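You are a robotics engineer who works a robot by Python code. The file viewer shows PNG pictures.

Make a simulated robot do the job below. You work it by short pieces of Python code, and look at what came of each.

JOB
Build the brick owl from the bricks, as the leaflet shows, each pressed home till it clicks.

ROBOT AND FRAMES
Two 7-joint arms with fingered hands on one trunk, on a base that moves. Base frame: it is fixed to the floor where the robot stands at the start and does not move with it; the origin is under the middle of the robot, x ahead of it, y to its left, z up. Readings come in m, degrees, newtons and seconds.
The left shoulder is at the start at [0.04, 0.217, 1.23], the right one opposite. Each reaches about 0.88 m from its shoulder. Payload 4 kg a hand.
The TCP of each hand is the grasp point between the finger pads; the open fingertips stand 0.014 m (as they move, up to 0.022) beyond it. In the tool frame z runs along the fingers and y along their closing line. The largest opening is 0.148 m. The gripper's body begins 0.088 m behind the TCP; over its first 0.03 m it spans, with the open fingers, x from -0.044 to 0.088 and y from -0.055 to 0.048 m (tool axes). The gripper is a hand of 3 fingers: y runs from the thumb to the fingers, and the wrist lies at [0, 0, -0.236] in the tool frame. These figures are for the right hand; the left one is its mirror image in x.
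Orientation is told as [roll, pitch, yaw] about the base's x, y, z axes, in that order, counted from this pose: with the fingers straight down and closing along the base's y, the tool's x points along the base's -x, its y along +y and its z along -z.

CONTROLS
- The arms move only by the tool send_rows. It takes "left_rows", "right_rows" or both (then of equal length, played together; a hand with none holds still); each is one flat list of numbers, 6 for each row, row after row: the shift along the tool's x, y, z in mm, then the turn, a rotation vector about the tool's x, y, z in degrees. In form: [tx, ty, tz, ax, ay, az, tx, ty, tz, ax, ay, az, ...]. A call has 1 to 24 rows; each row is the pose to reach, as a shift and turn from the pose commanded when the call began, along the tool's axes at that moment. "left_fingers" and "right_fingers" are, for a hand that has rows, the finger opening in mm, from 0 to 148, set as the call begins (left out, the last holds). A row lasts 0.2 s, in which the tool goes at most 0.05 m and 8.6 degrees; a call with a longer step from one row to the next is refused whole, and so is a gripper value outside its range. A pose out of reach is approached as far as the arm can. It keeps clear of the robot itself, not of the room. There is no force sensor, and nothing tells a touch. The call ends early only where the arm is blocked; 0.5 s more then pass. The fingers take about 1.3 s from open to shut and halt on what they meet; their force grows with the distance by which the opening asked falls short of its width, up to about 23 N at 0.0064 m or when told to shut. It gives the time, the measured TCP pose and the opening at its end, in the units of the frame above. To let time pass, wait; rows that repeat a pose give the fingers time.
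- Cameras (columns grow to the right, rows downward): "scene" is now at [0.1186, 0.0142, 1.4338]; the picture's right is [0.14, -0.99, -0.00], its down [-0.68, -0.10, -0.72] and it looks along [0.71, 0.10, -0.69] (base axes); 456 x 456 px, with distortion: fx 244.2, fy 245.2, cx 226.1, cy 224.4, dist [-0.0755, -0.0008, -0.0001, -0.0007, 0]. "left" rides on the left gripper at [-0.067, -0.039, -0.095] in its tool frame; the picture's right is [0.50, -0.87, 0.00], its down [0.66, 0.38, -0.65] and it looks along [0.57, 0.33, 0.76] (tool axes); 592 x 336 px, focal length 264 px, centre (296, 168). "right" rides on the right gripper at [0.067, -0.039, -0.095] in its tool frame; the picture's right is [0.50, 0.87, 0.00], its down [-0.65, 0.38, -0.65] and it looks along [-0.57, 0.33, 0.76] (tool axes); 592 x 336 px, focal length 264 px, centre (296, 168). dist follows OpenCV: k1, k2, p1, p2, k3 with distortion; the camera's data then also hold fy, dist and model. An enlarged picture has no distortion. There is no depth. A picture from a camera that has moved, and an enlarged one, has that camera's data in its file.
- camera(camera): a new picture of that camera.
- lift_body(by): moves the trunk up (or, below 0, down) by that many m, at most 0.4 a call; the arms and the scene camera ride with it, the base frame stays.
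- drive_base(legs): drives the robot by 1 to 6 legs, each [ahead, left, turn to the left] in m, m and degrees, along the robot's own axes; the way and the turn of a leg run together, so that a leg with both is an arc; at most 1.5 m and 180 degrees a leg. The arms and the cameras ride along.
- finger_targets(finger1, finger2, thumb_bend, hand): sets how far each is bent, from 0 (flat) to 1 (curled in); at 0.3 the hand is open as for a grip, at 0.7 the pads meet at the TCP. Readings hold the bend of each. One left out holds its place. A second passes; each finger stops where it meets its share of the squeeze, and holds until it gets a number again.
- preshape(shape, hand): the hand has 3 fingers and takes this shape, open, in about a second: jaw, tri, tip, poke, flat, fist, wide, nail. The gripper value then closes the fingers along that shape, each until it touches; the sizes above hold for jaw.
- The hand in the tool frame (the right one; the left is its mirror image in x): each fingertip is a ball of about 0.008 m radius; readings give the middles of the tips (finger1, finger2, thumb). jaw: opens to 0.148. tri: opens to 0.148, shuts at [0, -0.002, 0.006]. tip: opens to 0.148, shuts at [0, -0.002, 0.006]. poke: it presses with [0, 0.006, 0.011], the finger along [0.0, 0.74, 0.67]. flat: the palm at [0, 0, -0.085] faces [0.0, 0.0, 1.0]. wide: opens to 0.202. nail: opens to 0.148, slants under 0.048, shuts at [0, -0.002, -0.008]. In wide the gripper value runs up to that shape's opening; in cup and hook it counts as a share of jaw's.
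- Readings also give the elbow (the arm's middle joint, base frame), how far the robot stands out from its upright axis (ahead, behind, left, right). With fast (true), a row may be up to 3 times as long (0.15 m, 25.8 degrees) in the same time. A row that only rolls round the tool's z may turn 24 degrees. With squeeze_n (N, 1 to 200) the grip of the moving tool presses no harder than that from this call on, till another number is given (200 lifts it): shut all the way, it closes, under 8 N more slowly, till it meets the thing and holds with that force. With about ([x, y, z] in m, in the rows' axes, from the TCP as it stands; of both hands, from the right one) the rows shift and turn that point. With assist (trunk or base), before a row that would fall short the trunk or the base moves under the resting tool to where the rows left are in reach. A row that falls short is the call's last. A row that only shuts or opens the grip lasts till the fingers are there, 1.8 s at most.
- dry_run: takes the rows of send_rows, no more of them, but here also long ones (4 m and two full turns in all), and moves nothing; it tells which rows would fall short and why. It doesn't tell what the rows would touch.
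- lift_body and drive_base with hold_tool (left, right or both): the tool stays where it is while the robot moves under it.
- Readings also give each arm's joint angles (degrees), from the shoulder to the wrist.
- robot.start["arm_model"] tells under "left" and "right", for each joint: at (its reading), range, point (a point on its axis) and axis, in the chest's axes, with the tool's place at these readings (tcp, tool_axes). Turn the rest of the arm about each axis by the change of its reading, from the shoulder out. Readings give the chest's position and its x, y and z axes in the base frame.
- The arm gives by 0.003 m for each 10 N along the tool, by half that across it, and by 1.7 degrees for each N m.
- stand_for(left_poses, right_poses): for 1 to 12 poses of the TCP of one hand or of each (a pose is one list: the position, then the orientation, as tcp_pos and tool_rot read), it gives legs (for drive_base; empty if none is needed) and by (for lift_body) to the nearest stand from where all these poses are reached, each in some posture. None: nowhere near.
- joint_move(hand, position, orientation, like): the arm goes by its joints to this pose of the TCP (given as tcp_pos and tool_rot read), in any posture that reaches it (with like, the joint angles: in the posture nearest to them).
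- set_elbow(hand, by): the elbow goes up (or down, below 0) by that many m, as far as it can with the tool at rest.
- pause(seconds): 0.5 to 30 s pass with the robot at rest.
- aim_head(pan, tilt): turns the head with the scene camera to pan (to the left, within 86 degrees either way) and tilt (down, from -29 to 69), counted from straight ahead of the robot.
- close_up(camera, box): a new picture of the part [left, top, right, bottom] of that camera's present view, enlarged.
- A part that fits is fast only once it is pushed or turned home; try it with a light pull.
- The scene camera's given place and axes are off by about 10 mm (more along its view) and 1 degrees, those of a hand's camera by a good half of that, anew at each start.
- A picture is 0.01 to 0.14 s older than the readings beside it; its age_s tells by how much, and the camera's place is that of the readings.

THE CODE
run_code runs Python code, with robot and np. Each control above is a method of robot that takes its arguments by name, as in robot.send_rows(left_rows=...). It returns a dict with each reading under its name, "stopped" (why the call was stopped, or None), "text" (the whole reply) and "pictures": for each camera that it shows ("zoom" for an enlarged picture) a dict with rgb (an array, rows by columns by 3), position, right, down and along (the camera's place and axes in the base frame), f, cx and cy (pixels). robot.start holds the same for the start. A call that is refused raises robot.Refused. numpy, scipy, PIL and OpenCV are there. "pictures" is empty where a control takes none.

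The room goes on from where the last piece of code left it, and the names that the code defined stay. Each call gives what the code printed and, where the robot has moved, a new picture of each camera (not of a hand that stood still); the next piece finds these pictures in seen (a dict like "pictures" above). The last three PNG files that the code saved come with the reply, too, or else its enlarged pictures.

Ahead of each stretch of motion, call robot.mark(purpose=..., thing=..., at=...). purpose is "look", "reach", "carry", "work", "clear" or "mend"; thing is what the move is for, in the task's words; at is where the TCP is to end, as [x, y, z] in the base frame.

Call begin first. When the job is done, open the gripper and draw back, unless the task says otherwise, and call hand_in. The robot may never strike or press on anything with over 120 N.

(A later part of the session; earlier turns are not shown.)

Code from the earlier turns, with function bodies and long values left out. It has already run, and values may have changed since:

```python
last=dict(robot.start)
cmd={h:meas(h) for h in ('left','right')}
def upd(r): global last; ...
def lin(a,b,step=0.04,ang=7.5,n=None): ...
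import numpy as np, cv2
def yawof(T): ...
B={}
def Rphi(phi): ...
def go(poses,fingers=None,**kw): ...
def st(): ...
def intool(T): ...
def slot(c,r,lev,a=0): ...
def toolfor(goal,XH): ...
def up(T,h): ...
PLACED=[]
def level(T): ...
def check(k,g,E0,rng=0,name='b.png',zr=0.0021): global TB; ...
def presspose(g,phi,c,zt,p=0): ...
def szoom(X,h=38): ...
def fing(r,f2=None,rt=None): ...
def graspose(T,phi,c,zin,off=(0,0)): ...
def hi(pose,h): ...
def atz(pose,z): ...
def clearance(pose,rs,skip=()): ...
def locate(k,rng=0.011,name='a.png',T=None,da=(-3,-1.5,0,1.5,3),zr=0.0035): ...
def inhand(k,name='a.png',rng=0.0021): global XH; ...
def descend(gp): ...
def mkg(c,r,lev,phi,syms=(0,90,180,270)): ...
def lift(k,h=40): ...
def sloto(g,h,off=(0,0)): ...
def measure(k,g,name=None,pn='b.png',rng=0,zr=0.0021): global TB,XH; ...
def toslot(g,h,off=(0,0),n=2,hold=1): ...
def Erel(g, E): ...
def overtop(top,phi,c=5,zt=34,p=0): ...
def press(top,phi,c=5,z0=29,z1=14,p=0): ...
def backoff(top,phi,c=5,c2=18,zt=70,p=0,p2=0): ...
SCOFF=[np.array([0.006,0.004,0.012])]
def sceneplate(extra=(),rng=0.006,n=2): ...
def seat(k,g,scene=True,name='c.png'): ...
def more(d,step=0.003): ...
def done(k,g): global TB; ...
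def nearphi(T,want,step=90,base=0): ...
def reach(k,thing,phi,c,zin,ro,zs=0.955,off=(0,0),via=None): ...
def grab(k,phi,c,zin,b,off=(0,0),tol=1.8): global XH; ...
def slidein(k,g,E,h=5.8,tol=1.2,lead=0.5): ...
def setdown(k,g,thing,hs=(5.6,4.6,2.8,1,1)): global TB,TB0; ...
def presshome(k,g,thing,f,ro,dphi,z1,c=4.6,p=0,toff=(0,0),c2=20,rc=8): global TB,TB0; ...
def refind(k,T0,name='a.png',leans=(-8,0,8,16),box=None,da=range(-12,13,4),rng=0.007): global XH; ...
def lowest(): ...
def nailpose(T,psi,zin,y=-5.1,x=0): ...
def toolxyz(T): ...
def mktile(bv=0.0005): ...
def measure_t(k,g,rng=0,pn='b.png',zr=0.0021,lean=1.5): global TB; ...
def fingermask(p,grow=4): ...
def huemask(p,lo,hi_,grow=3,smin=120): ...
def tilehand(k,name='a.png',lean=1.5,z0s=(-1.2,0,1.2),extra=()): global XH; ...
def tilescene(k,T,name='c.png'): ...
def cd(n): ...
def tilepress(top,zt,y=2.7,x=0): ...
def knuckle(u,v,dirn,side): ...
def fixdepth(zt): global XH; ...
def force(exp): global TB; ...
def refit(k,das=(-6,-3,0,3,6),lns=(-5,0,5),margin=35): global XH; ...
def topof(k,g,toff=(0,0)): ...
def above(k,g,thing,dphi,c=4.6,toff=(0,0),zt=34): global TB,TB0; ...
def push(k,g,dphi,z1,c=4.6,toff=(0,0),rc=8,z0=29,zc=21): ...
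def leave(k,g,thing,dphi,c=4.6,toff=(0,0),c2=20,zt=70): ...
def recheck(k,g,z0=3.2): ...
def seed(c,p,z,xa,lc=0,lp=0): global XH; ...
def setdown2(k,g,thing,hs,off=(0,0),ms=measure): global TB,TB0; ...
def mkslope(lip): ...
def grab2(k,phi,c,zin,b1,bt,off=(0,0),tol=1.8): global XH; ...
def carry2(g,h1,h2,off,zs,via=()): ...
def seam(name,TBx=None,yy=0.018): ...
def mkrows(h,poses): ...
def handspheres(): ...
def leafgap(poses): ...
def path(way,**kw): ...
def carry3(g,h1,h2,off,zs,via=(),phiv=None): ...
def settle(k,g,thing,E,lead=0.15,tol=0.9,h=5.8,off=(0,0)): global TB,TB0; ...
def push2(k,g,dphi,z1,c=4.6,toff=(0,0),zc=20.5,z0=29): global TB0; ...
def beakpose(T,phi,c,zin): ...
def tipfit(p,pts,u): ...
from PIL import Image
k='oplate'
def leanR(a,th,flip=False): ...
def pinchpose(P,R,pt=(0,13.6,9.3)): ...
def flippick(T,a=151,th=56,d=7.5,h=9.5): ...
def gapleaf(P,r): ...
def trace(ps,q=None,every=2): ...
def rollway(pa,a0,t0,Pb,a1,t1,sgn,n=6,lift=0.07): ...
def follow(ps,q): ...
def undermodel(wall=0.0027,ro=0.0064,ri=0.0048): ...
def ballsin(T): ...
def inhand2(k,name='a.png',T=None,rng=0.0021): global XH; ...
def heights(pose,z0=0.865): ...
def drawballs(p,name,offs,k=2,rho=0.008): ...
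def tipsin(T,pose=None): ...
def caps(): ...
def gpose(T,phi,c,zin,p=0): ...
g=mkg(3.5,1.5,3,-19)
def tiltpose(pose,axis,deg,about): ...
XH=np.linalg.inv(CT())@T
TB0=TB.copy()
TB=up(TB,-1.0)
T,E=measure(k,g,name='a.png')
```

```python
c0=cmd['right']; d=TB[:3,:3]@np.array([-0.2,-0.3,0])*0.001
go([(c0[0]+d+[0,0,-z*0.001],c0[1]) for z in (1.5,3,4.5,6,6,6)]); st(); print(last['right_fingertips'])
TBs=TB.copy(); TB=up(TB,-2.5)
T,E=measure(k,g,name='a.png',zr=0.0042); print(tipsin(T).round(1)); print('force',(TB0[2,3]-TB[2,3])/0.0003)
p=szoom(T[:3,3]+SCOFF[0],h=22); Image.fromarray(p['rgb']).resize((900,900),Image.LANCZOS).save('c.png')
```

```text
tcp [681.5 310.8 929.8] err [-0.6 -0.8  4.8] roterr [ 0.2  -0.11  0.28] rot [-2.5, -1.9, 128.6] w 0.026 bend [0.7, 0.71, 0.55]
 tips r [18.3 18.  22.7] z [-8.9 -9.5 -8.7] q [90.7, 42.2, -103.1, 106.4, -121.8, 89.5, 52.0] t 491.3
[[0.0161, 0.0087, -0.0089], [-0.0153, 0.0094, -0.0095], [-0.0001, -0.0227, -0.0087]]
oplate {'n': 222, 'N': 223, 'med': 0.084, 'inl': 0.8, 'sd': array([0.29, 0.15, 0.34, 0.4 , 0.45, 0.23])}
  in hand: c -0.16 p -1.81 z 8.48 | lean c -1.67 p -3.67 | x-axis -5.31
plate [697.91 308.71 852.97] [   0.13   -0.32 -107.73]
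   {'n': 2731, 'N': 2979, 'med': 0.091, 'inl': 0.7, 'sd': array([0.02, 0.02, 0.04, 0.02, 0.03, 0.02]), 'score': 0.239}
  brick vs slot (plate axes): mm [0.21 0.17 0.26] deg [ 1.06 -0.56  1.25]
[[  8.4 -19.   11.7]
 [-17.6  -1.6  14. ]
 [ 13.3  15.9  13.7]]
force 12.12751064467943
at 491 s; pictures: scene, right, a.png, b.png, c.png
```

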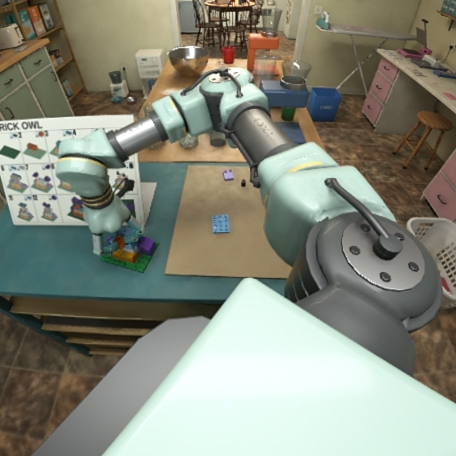

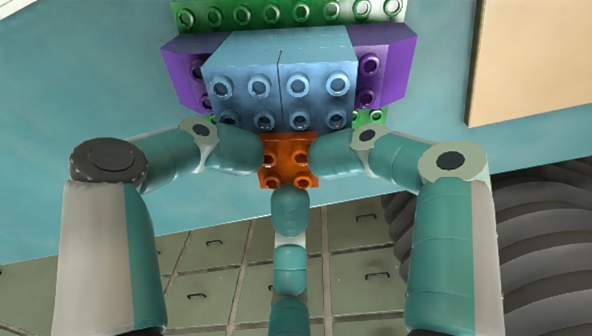

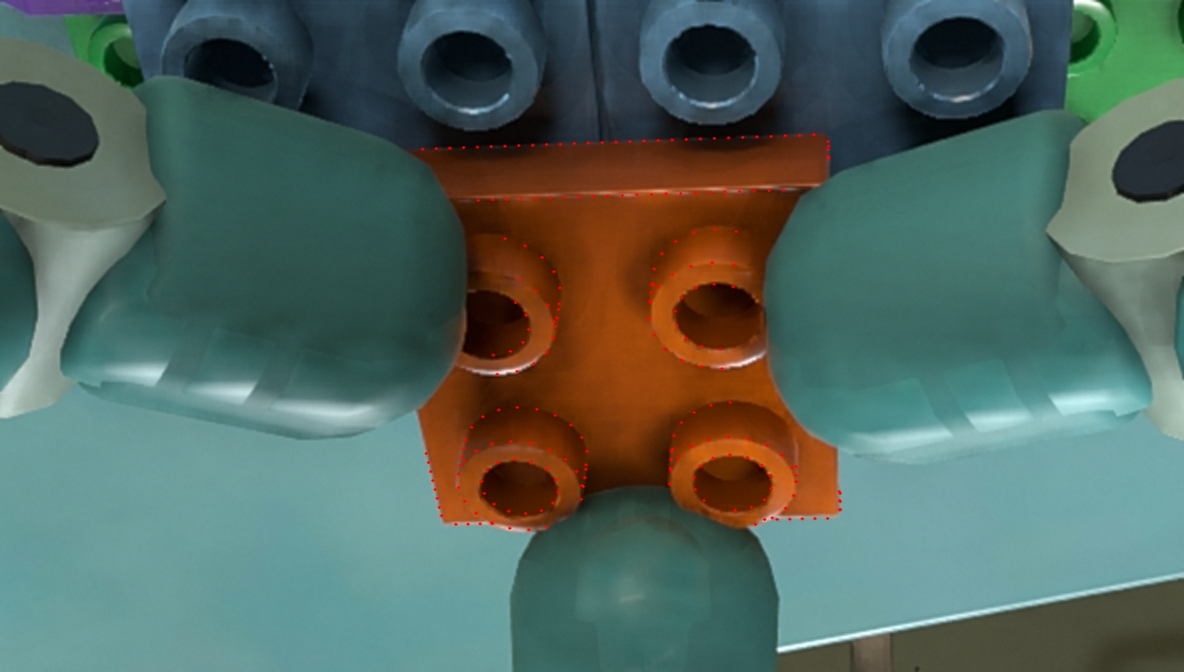

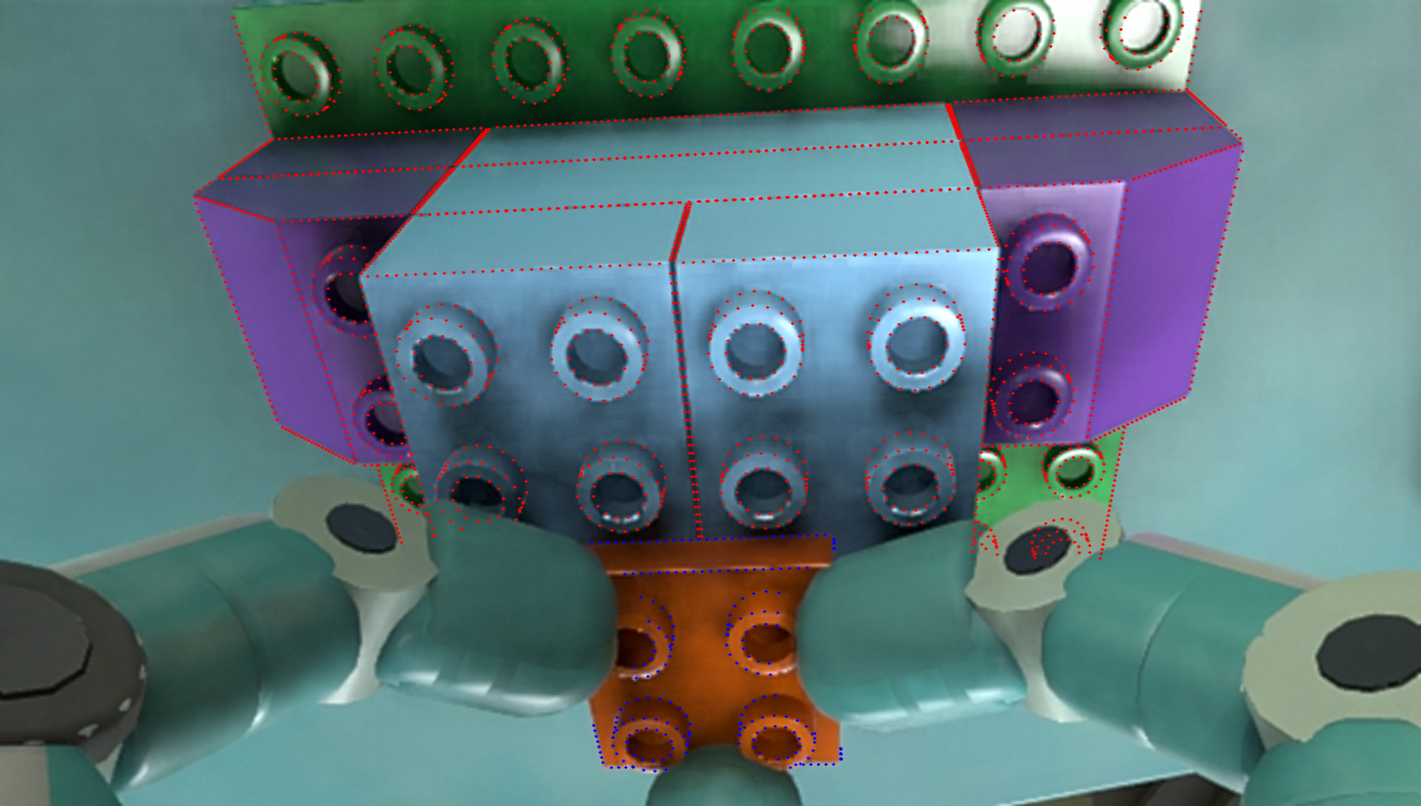

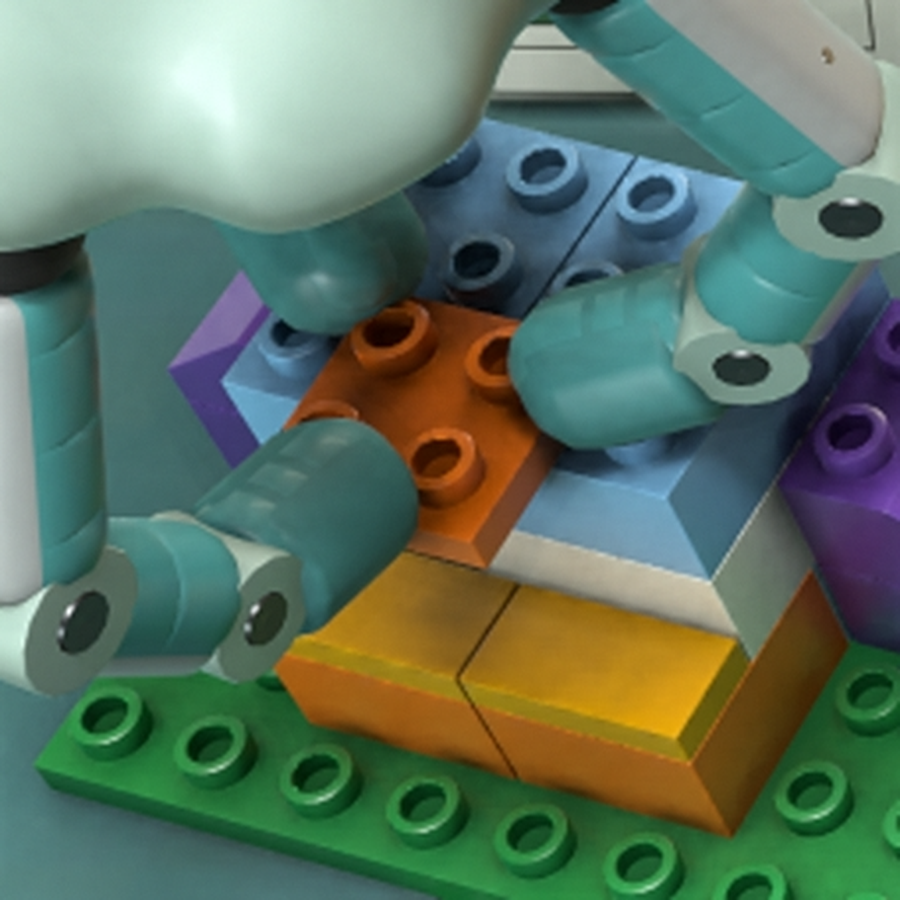

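```python
c0=cmd['right']
go([hi(c0,z) for z in (-1.5,-2.7,-2.7,-2.7,0,2,3.2,3.2)]); st()
c0=cmd['right']
go([c0]*3,fingers=42,squeeze_n=200); st()
TB=level(TB); TB[2,3]=0.856
k='oplate'
top=topof(k,g); phi=yawof(TB)+90
pb=presspose(top,phi,14,45)
robot.mark(purpose='clear',thing='orange 2x2 plate (beak)',at=[float(v) for v in pb[0]])
ps=[hi(c0,8)]+lin(hi(c0,8),pb,n=3)
go(ps+[ps[-1]]); st()
E=check(k,g,np.eye(4),rng=0.005)
seat(k,g)
```

```text
tcp [681.1 310.3 929.8] err [-1.  -1.3  1.6] roterr [ 0.27 -0.19  0.08] rot [-2.6, -1.9, 128.4] w 0.0245 bend [0.7, 0.71, 0.55]
 tips r [18.3 18.  22.7] z [-8.9 -9.5 -8.7] q [90.8, 42.2, -103.1, 106.6, -121.9, 89.8, 52.3] t 493.0
tcp [681.8 309.6 930. ] err [-0.3 -2.   1.8] roterr [ 0.05 -0.23  0.28] rot [-2.5, -1.7, 128.6] w 0.0414 bend [0.63, 0.63, 0.52]
 tips r [28.9 29.1 28.7] z [-8.7 -9.1 -7.5] q [90.8, 42.2, -103.1, 106.6, -121.8, 89.8, 52.1] t 494.4
tcp [668.1 315.7 971.7] err [-1.2 -2.1  0.9] roterr [-0.22 -0.06  0.13] rot [0.1, 0.2, 132.4] w 0.042 bend [0.63, 0.63, 0.52]
 tips r [28.3 29.1 28.7] z [-8.6 -9.1 -7.5] q [96.1, 39.3, -102.9, 105.2, -116.9, 95.9, 45.8] t 495.8
plate [697.78 309.35 856.41] [   0.05    0.01 -107.48]
   {'n': 1957, 'N': 2037, 'med': 0.089, 'inl': 0.71, 'sd': array([0.04, 0.02, 0.06, 0.03, 0.03, 0.02]), 'score': 0.268}
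oplate {'n': 357, 'N': 362, 'med': 0.052, 'inl': 0.81, 'sd': array([0.14, 0.08, 0.26, 0.45, 0.34, 0.17]), 'score': 0.234}
  brick vs slot: mm [-0.09 -0.1  -0.37] deg [-0.28 -1.21  0.58]
scene plate 0.143 0.5 [-0.0056  0.002   0.017 ]
  seat hand z -0.14 corners [-0.77 -0.44  0.15  0.48] n 372 med 0.097
  seat scene z -0.04 corners [ 0.05 -0.09  0.   -0.14] n 781 med 0.143
  seat both z 0.02 corners [-0.03 -0.02  0.06  0.07] n 1150 med 0.137
at 496 s; pictures: scene, right, b.png, c.png
```

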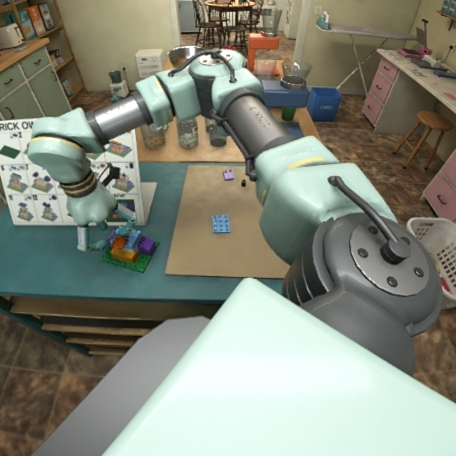

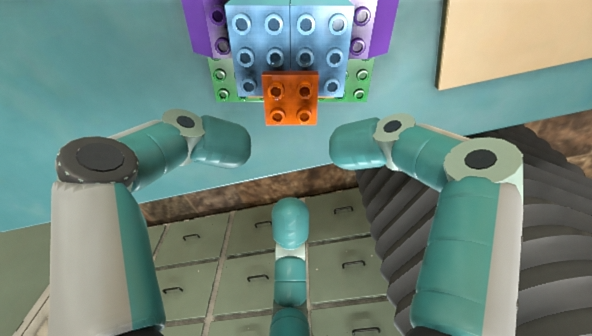

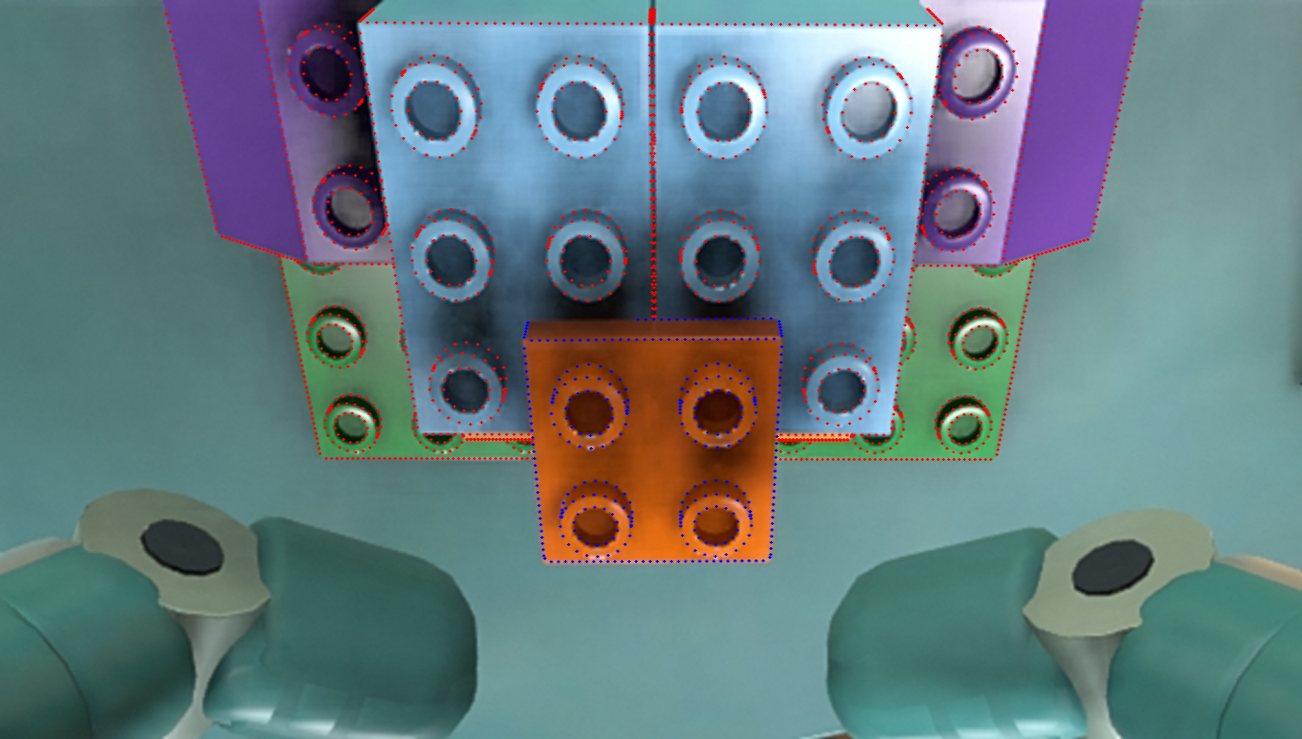

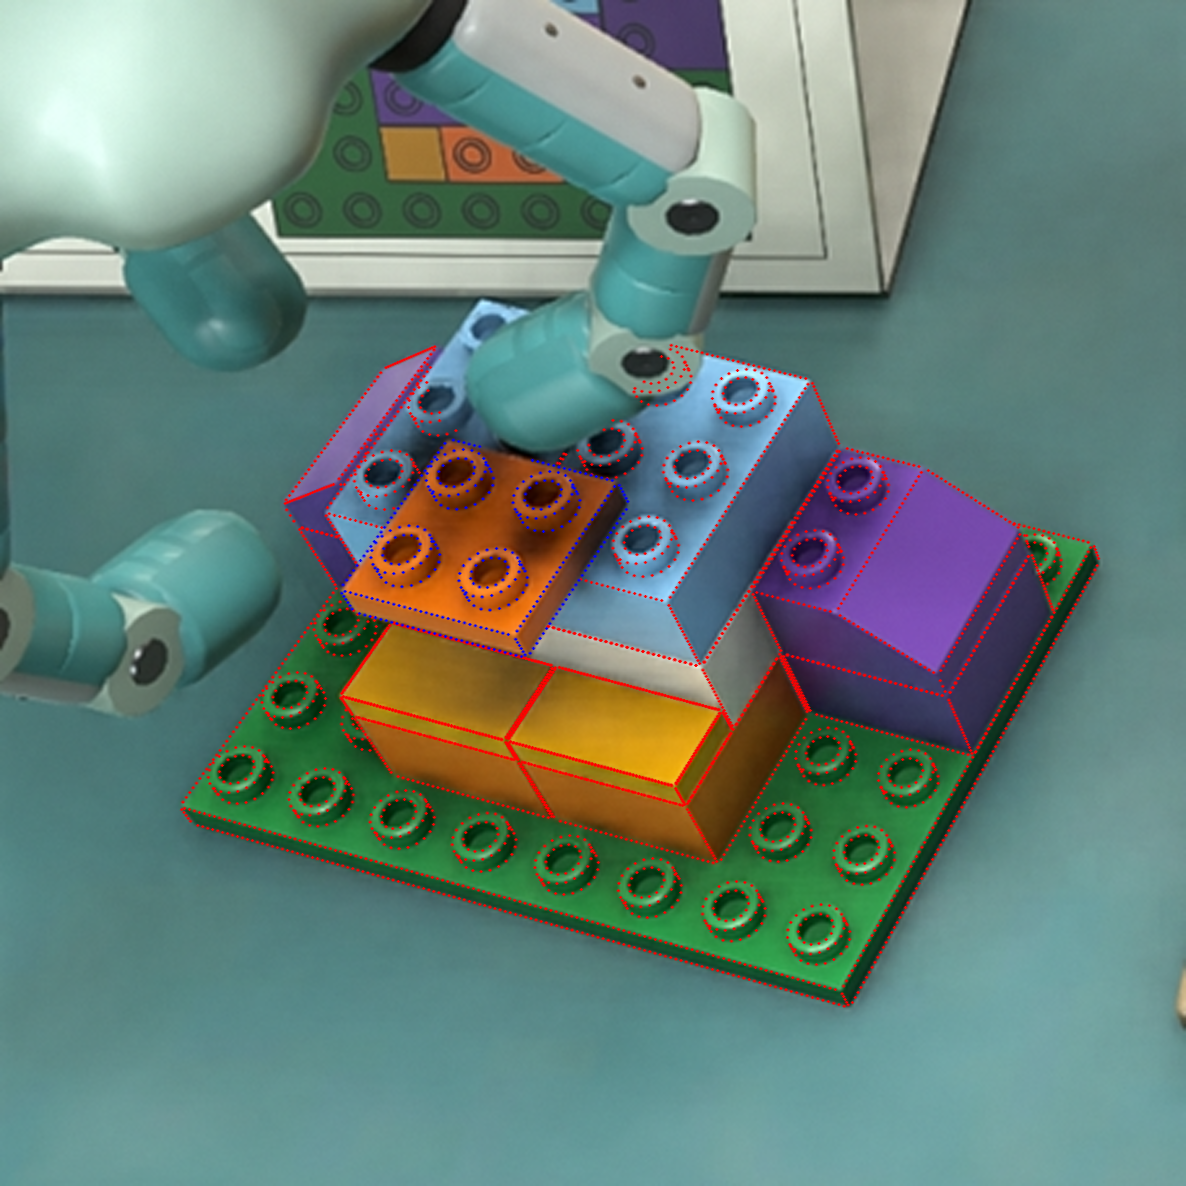

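```python
done(k,g); print([p[0] for p in PLACED])
k='w24a'; phi=yawof(B[k])-90; print(phi)
gp=graspose(B[k],phi,21.5,23)
print(clearance(gp,[(52,6),(114,-14),(52,6)],skip=[k]))
c0=cmd['right']
ps,ok=path([(np.array([0.72,0.20,0.985]),Rphi(-8)),atz(gp,0.955),hi(gp,40)]); assert ok
robot.mark(purpose='reach',thing='white 2x4 brick',at=[float(v) for v in gp[0]])
fing(52,f2=0.0); st()
go(ps+[ps[-1]]); st()
T,info=locate(k)
```

```text
['o22', 'o22b', 'b24', 'p22b', 'p22a', 'tile1', 'tile2', 'b14', 'w24b', 'slopeC', 'slopeD', 'b23a', 'b23b', 'oplate']
25.36421644108563
[(63.9, 'slopeB'), (37.9, 'blk2'), (10.4, 'blk1')]
rows 16 leaflet gap 82
tcp [668.1 315.8 971.8] err [-1.2 -2.   1. ] roterr [-0.14  0.01  0.13] rot [0.1, 0.1, 132.4] w 0.0729 bend [0.47, 0.34, 0.47]
 tips r [50.2 73.5 51.8] z [ 4.8 -2.5  6.1] q [96.1, 39.3, -102.9, 105.2, -116.9, 95.9, 45.8] t 497.2
tcp [ 937.5 -105.1  929.4] err [-1.3  0.   2.4] roterr [0.11 0.09 0.14] rot [-0.1, -0.1, 175.5] w 0.0721 bend [0.46, 0.03, 0.42]
 tips r [ 52.1 111.3  48.1] z [  5.6 -13.4   5.2] q [100.7, 92.4, -111.5, 82.3, -117.3, 94.6, -72.2] t 501.7
w24a [959.03 -96.1  864.07] [  0.     0.   115.38]
   {'n': 658, 'N': 696, 'med': 0.067, 'inl': 0.8, 'sd': array([0.04, 0.03, 0.11, 0.06]), 'score': 0.24}
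at 502 s; pictures: scene, right, a.png
```

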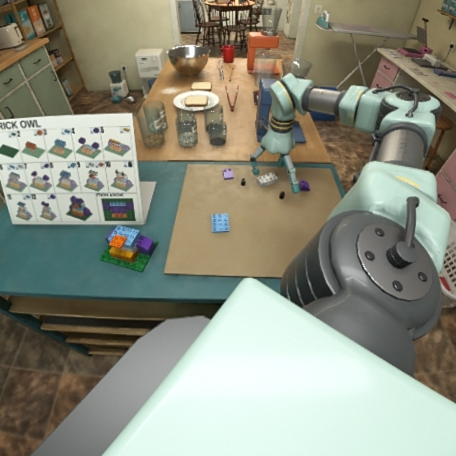

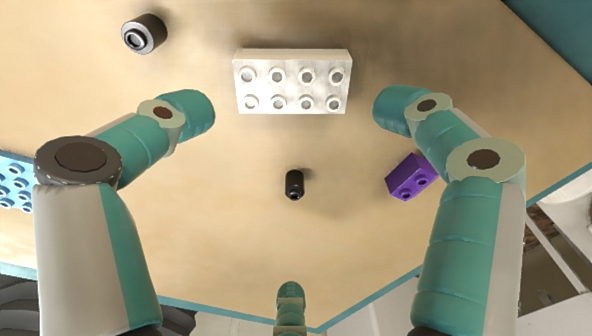

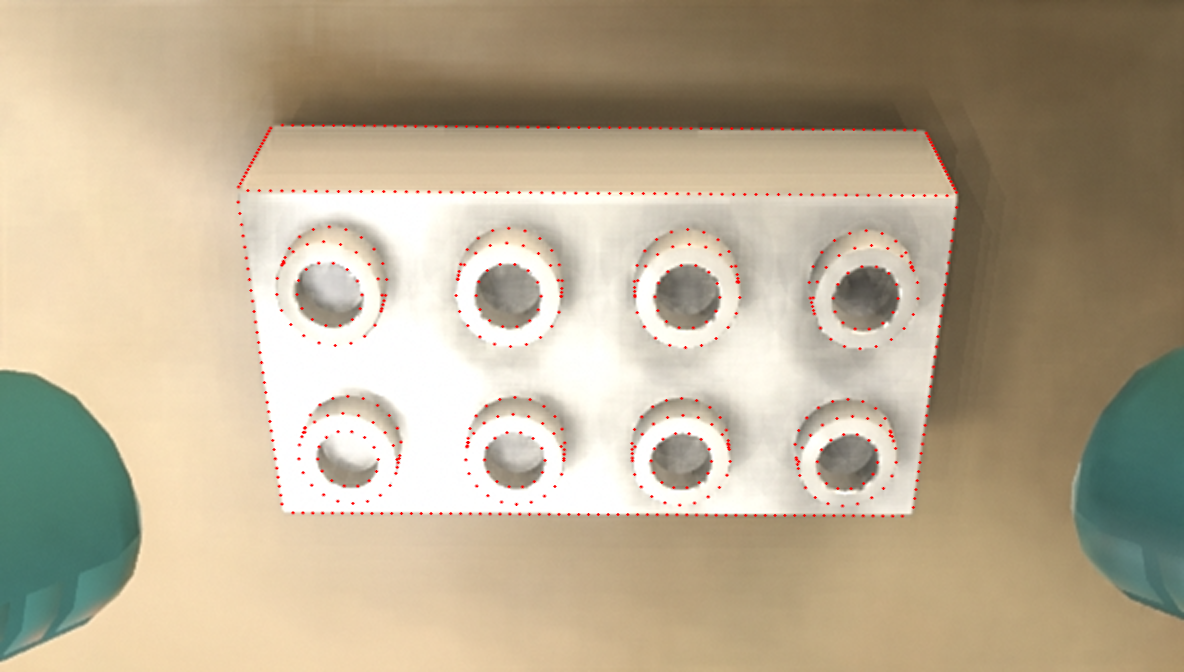

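```python
phi=yawof(B[k])-90
gp=gpose(B[k],phi,22.5,23,-1.0)
descend(gp); st()
T,info=locate(k,rng=0,name=None); XH=intool(T); print(tipsin(T).round(1))
upd(robot.finger_targets(finger1=0.555,hand='right')); st()
T,info=inhand(k,rng=0.0035); print(tipsin(T).round(1))
```

```text
tcp [ 939.2 -105.6  889.4] err [0.1 1.  2.3] roterr [0.11 0.09 0.22] rot [-0.1, -0.1, 175.6] w 0.0721 bend [0.46, 0.03, 0.42]
 tips r [ 52.1 111.3  48.1] z [  5.6 -13.4   5.2] q [95.9, 90.6, -115.3, 80.2, -110.7, 83.9, -68.9] t 503.2
w24a [958.8  -95.97 863.63] [  0.     0.   115.36]
   {'n': 659, 'N': 687, 'med': 0.074, 'inl': 0.83, 'sd': array([0.04, 0.03, 0.08, 0.07]), 'score': 0.234}
  in hand: c 22.35 p -1.21 z 23.44 | lean c 0.00 p 0.00 | x-axis -89.98
[[-46.5  -3.5  13.5]
 [ -1.2 133.6  32.5]
 [ 40.1  -2.3  13.9]]
tcp [ 939.5 -105.7  889. ] err [0.4 0.9 1.9] roterr [0.11 0.09 0.22] rot [-0.1, -0.1, 175.6] w 0.0596 bend [0.55, 0.03, 0.43]
 tips r [ 35.7 111.3  48.6] z [  4.8 -13.4   3. ] q [95.9, 90.6, -115.3, 80.1, -110.6, 83.8, -68.9] t 504.4
w24a {'n': 638, 'N': 662, 'med': 0.072, 'inl': 0.81, 'sd': array([0.05, 0.05, 0.08, 0.16, 0.13, 0.1 ])}
  in hand: c 19.46 p -6.18 z 21.59 | lean c 1.00 p 0.00 | x-axis -84.16
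[[-37.8  -0.8  12.4]
 [-19.5 130.   28.4]
 [ 36.1  -1.1  14.4]]
at 504 s; pictures: scene, right, a.png
```

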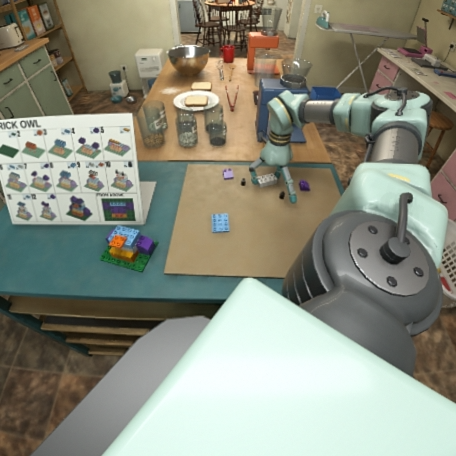

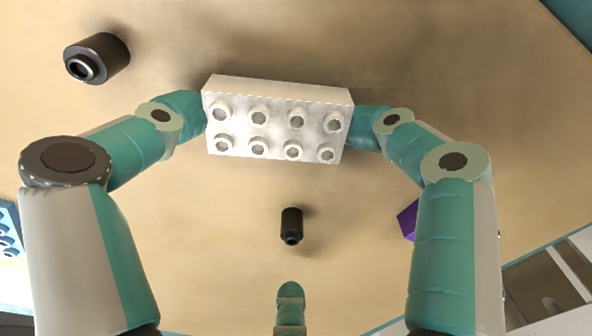

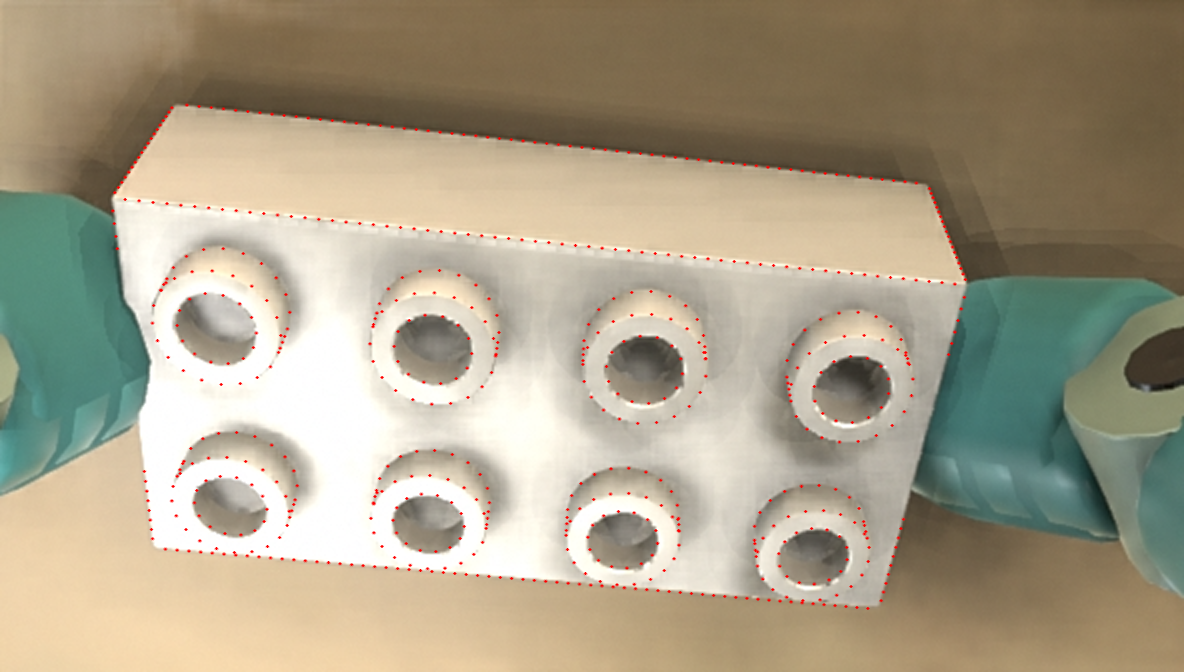

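```python
g=mkg(3.5,3.5,3,-19,syms=(0,180)); print(g)
robot.mark(purpose='carry',thing='white 2x4 brick',at=[float(v) for v in toolfor(slot(*g),XH)[0]])
T,info=lift(k); print(tipsin(T).round(1))
assert info['inl']>0.55 and T[2,3]>0.895
carry3(g,32,13,(0,4),0.975,via=[(0.77,0.12)])
T,E=measure(k,g,rng=0.008)
```

```text
(3.5, 3.5, 3, 180)
tcp [ 938.9 -106.   927.8] err [-0.2  0.6  0.7] roterr [0.11 0.09 0.22] rot [-0.1, -0.1, 175.6] w 0.0594 bend [0.54, 0.03, 0.45]
 tips r [ 37.3 111.3  48.5] z [  6.3 -13.4   3.9] q [98.6, 92.4, -109.7, 82.2, -117.0, 94.2, -72.2] t 505.8
w24a {'n': 640, 'N': 664, 'med': 0.076, 'inl': 0.8, 'sd': array([0.06, 0.06, 0.09, 0.18, 0.13, 0.11])}
  in hand: c 19.94 p -4.94 z 21.97 | lean c 0.23 p -0.12 | x-axis -85.74
[[-37.   -1.8  11.3]
 [-14.7 130.6  30.5]
 [ 37.4  -1.2  13.9]]
rows 16 leaflet gap 63
tcp [695.2 301.3 956.8] err [-1.  -1.8  2.1] roterr [ 0.23 -0.03  0.32] rot [-0.4, 0.0, 137.1] w 0.0593 bend [0.54, 0.03, 0.45]
 tips r [ 37.3 111.3  48.5] z [  6.3 -13.4   3.9] q [90.7, 43.3, -97.4, 104.5, -122.5, 99.7, 35.5] t 510.5
w24a {'n': 646, 'N': 665, 'med': 0.061, 'inl': 0.83, 'sd': array([0.05, 0.05, 0.08, 0.16, 0.12, 0.09])}
  in hand: c 20.22 p -4.96 z 21.93 | lean c 0.17 p -0.26 | x-axis -85.96
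plate [698.7  308.69 855.44] [   0.27   -0.09 -107.66]
   {'n': 2298, 'N': 2417, 'med': 0.098, 'inl': 0.66, 'sd': array([0.02, 0.03, 0.06, 0.04, 0.03, 0.02]), 'score': 0.261}
  brick vs slot (plate axes): mm [-0.31  3.55 13.92] deg [-0.19 -0.04  0.4 ]
at 511 s; pictures: scene, right, a.png, b.png
```

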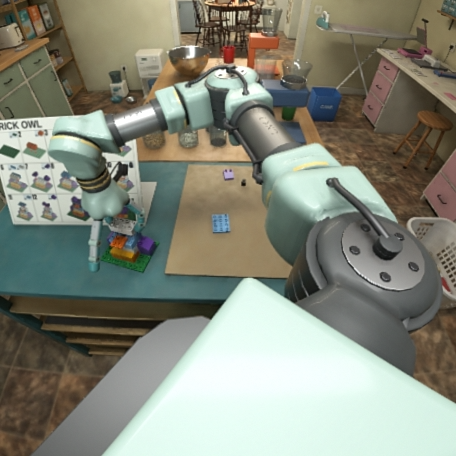

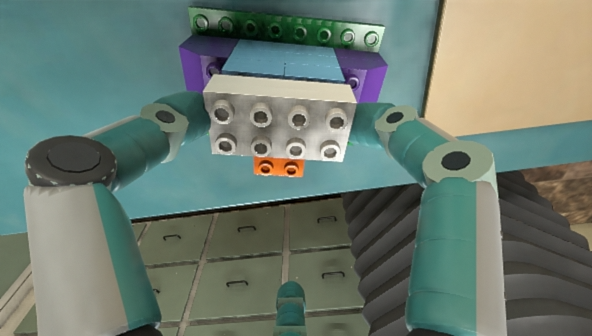

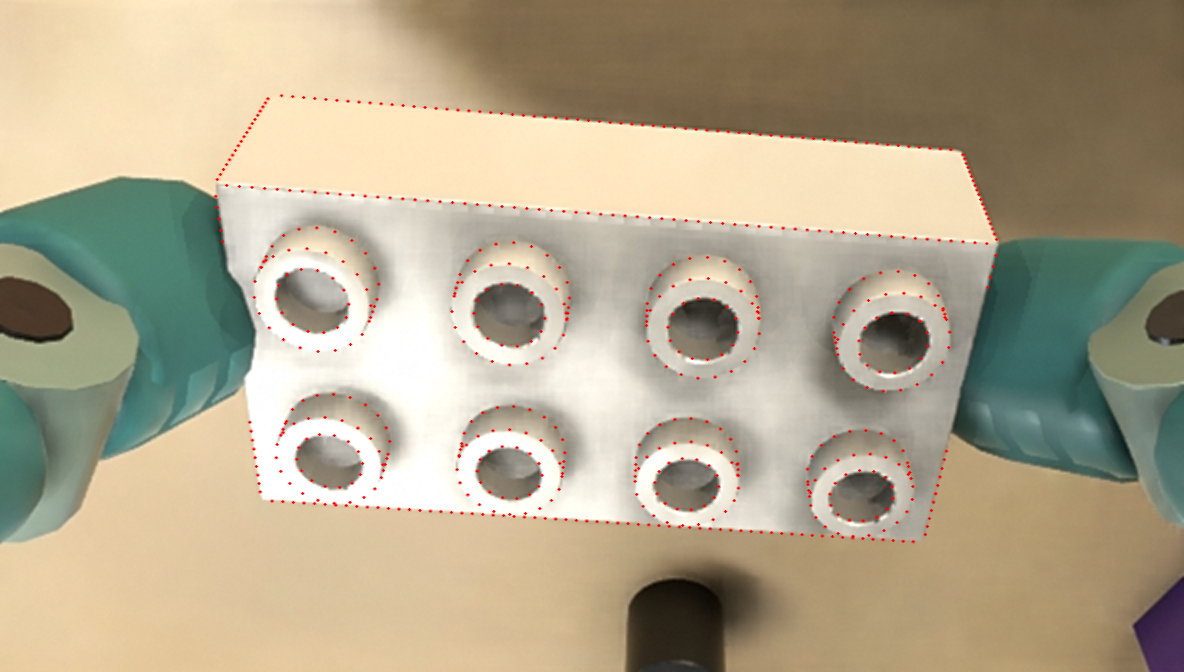

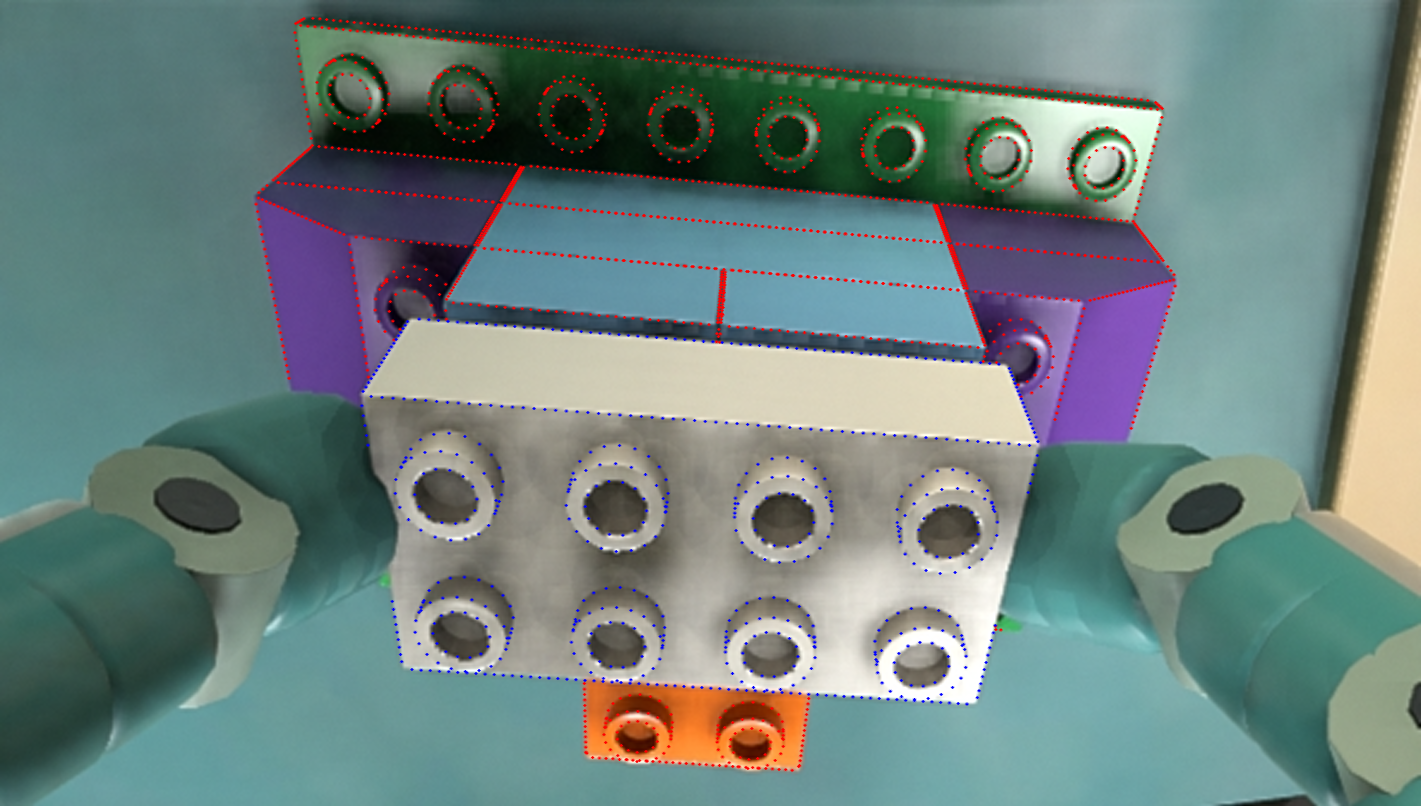

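```python
TB=level(TB)
toslot(g,6.0,(0,1.7),n=3,hold=0)
T,E=measure(k,g,pn=None)
E,f=settle(k,g,'white 2x4 brick',E,lead=0.0)
```

```text
w24a {'n': 647, 'N': 665, 'med': 0.065, 'inl': 0.84, 'sd': array([0.05, 0.05, 0.08, 0.16, 0.12, 0.09])}
  in hand: c 20.17 p -4.94 z 21.92 | lean c 0.25 p -0.24 | x-axis -85.97
plate [698.68 309.35 855.75] [   0.47    0.15 -107.61]
   {'n': 2172, 'N': 2308, 'med': 0.082, 'inl': 0.68, 'sd': array([0.02, 0.03, 0.06, 0.04, 0.04, 0.02]), 'score': 0.267}
  brick vs slot (plate axes): mm [0.47 2.44 5.55] deg [-0.56 -0.13 -0.04]
w24a {'n': 653, 'N': 665, 'med': 0.063, 'inl': 0.83, 'sd': array([0.05, 0.05, 0.08, 0.16, 0.12, 0.09])}
  in hand: c 20.23 p -4.94 z 21.92 | lean c 0.11 p -0.21 | x-axis -85.94
plate [698.2  309.99 856.19] [   0.25    0.15 -107.53]
   {'n': 2303, 'N': 2413, 'med': 0.101, 'inl': 0.65, 'sd': array([0.02, 0.03, 0.06, 0.04, 0.03, 0.02]), 'score': 0.264}
  brick vs slot (plate axes): mm [0.47 0.5  5.42] deg [ 0.36  0.03 -0.11]
tcp [690.3 304.  945. ] err [-1.8 -0.9  2. ] roterr [-0.16 -0.47 -0.03] rot [-0.7, 0.6, 136.5] w 0.0594 bend [0.54, 0.03, 0.45]
 tips r [ 37.3 111.3  48.5] z [  6.3 -13.4   3.9] q [89.4, 42.5, -97.7, 104.8, -123.9, 99.1, 37.6] t 513.7
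w24a {'n': 651, 'N': 665, 'med': 0.062, 'inl': 0.82, 'sd': array([0.05, 0.05, 0.08, 0.16, 0.12, 0.09])}
  in hand: c 20.78 p -4.87 z 21.50 | lean c -0.52 p -0.41 | x-axis -86.24
plate [697.87 309.78 854.6 ] [  -0.21    0.05 -107.29]
   {'n': 2306, 'N': 2430, 'med': 0.1, 'inl': 0.65, 'sd': array([0.02, 0.03, 0.06, 0.03, 0.03, 0.02]), 'score': 0.262}
  brick vs slot (plate axes): mm [-0.08  0.28  3.74] deg [ 1.1  -0.05  0.06]
force ~ 5.3
at 514 s; pictures: scene, right, b.png
```

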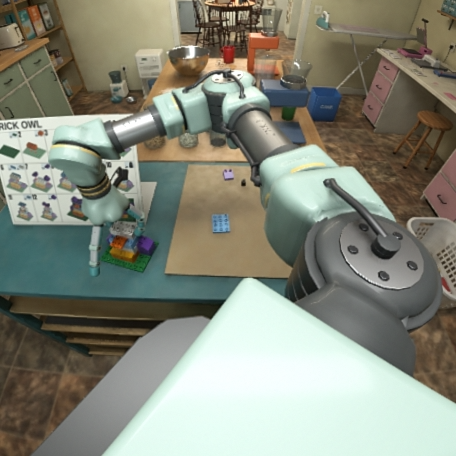

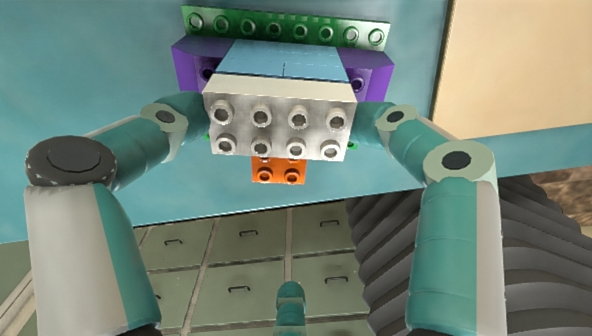

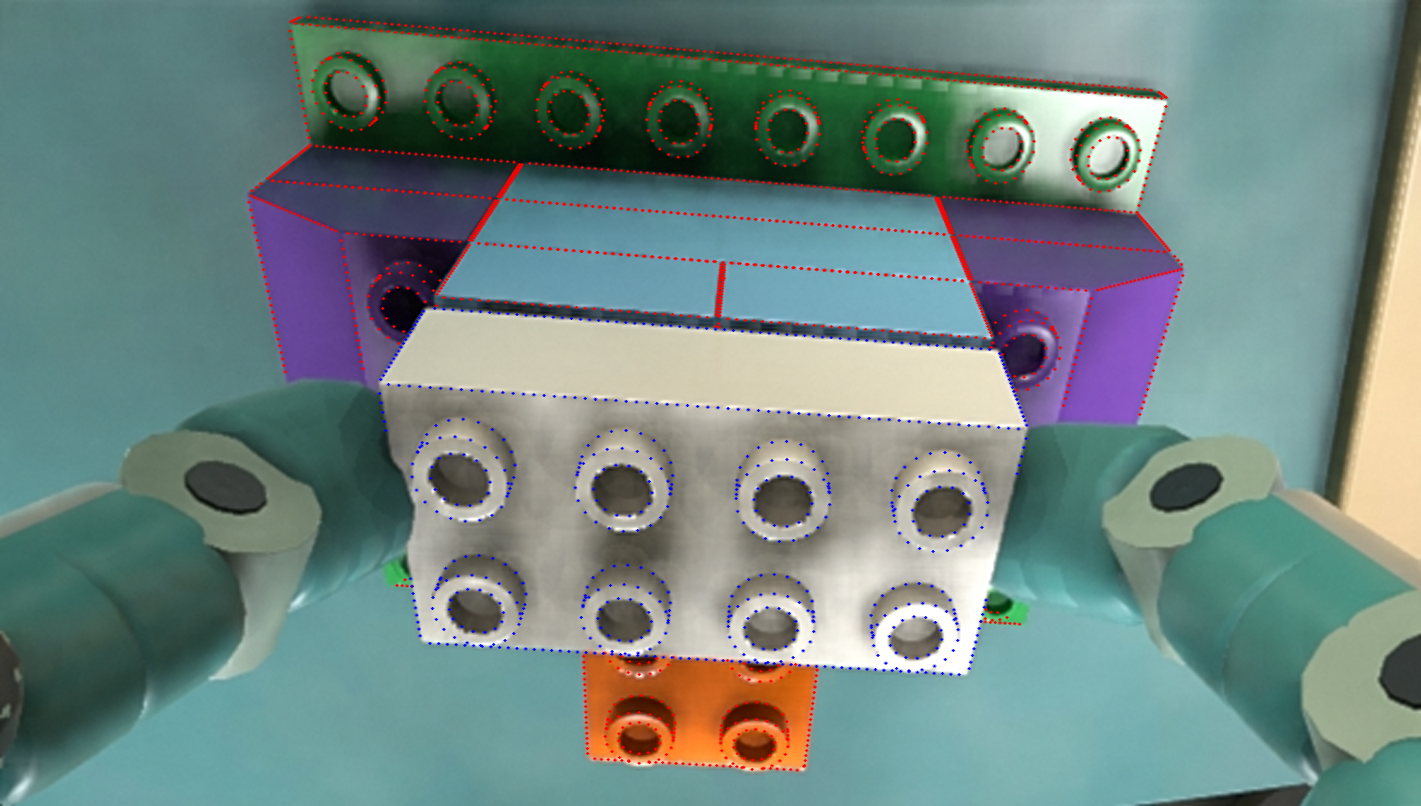

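```python
z0=TB0[2,3]
Tq=level(TB); Tq[2,3]=z0; TBm=TB.copy(); TB=Tq
toslot(g,2.4,(0,-0.3),n=2,hold=2); TB=TBm
T,E=measure(k,g); f=(z0-TB[2,3])/0.0003; print(f)
TB0=level(TB); TB0[2,3]=z0
```

```text
w24a {'n': 647, 'N': 665, 'med': 0.065, 'inl': 0.83, 'sd': array([0.05, 0.05, 0.08, 0.16, 0.12, 0.1 ])}
  in hand: c 20.99 p -4.72 z 21.42 | lean c -1.29 p -0.60 | x-axis -86.36
plate [697.25 309.65 855.05] [  -0.16   -0.08 -107.23]
   {'n': 2292, 'N': 2426, 'med': 0.1, 'inl': 0.64, 'sd': array([0.02, 0.03, 0.06, 0.03, 0.03, 0.02]), 'score': 0.261}
  brick vs slot (plate axes): mm [-0.06  0.28  3.66] deg [ 0.94 -0.06  0.05]
3.7861212171841356
at 515 s; pictures: scene, b.png
```

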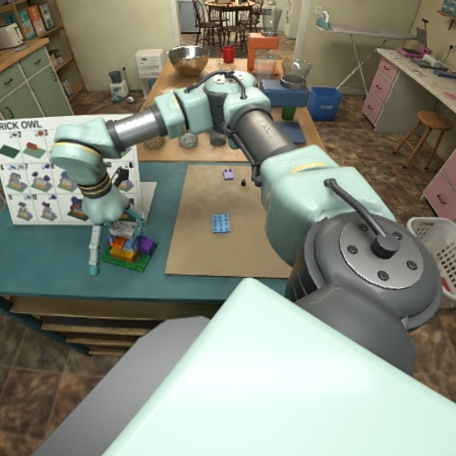

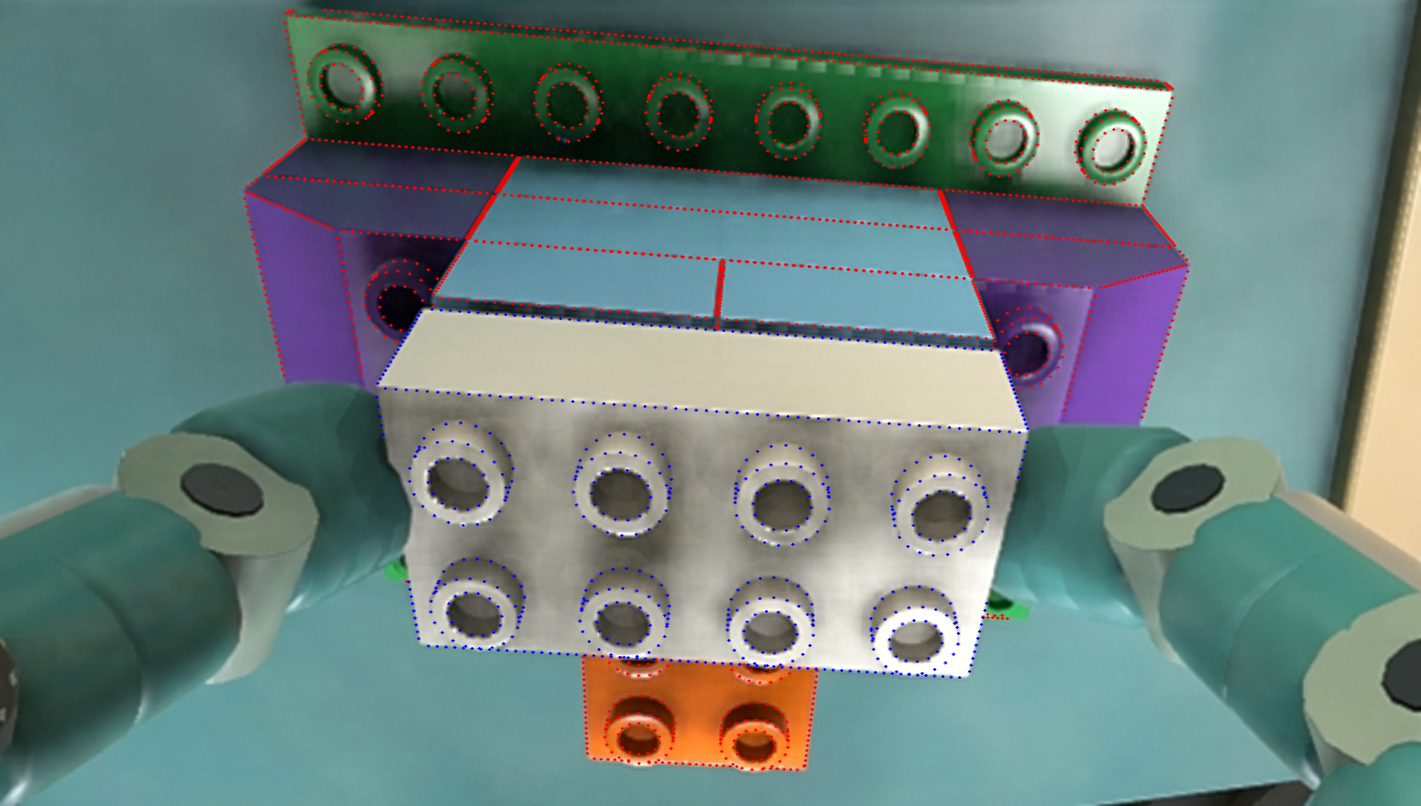

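```python
c0=cmd['right']; go([hi(c0,1.0)]*2)
upd(robot.preshape(shape='jaw',hand='right')); st()
TB=TB0.copy()
E=above(k,g,'white 2x4 brick',90); st()
E=recheck(k,g,3.3)
```

```text
tcp [690.2 303.5 944.9] err [-1.5 -1.6  0.3] roterr [-0.03 -0.33  0.13] rot [-0.3, -0.4, 136.6] w 0.1452 bend [0.3, 0.29, 0.31]
 tips r [81.1 83.3 80.4] z [5.9 6.2 7. ] q [89.1, 43.1, -97.1, 104.7, -123.1, 98.5, 37.1] t 516.0
plate [697.64 308.13 856.27] [   0.36    0.16 -106.99]
   {'n': 2862, 'N': 2965, 'med': 0.097, 'inl': 0.71, 'sd': array([0.02, 0.02, 0.05, 0.03, 0.03, 0.02]), 'score': 0.271}
w24a {'n': 661, 'N': 697, 'med': 0.062, 'inl': 0.85, 'sd': array([0.06, 0.05, 0.09, 0.17, 0.14, 0.11]), 'score': 0.28}
  brick vs slot: mm [ 0.04 -0.23  3.6 ] deg [-0.33 -0.27  0.03]
tcp [706.2 305.6 974.7] err [-1.9 -0.7  1.9] roterr [-0.07  0.07  0.23] rot [0.1, 0.0, 133.0] w 0.1477 bend [0.3, 0.29, 0.3]
 tips r [81.  83.3 82. ] z [6.7 6.2 6. ] q [92.4, 43.4, -96.7, 101.8, -121.1, 102.0, 35.6] t 517.3
{'n': 679, 'N': 697, 'med': 0.063, 'inl': 0.85, 'sd': array([0.06, 0.05, 0.09, 0.17, 0.14, 0.1 ])}
  brick vs slot: mm [-0.14  0.17  3.7 ] deg [-0.78 -0.46  0.01]
at 517 s; pictures: scene, right, a.png
```

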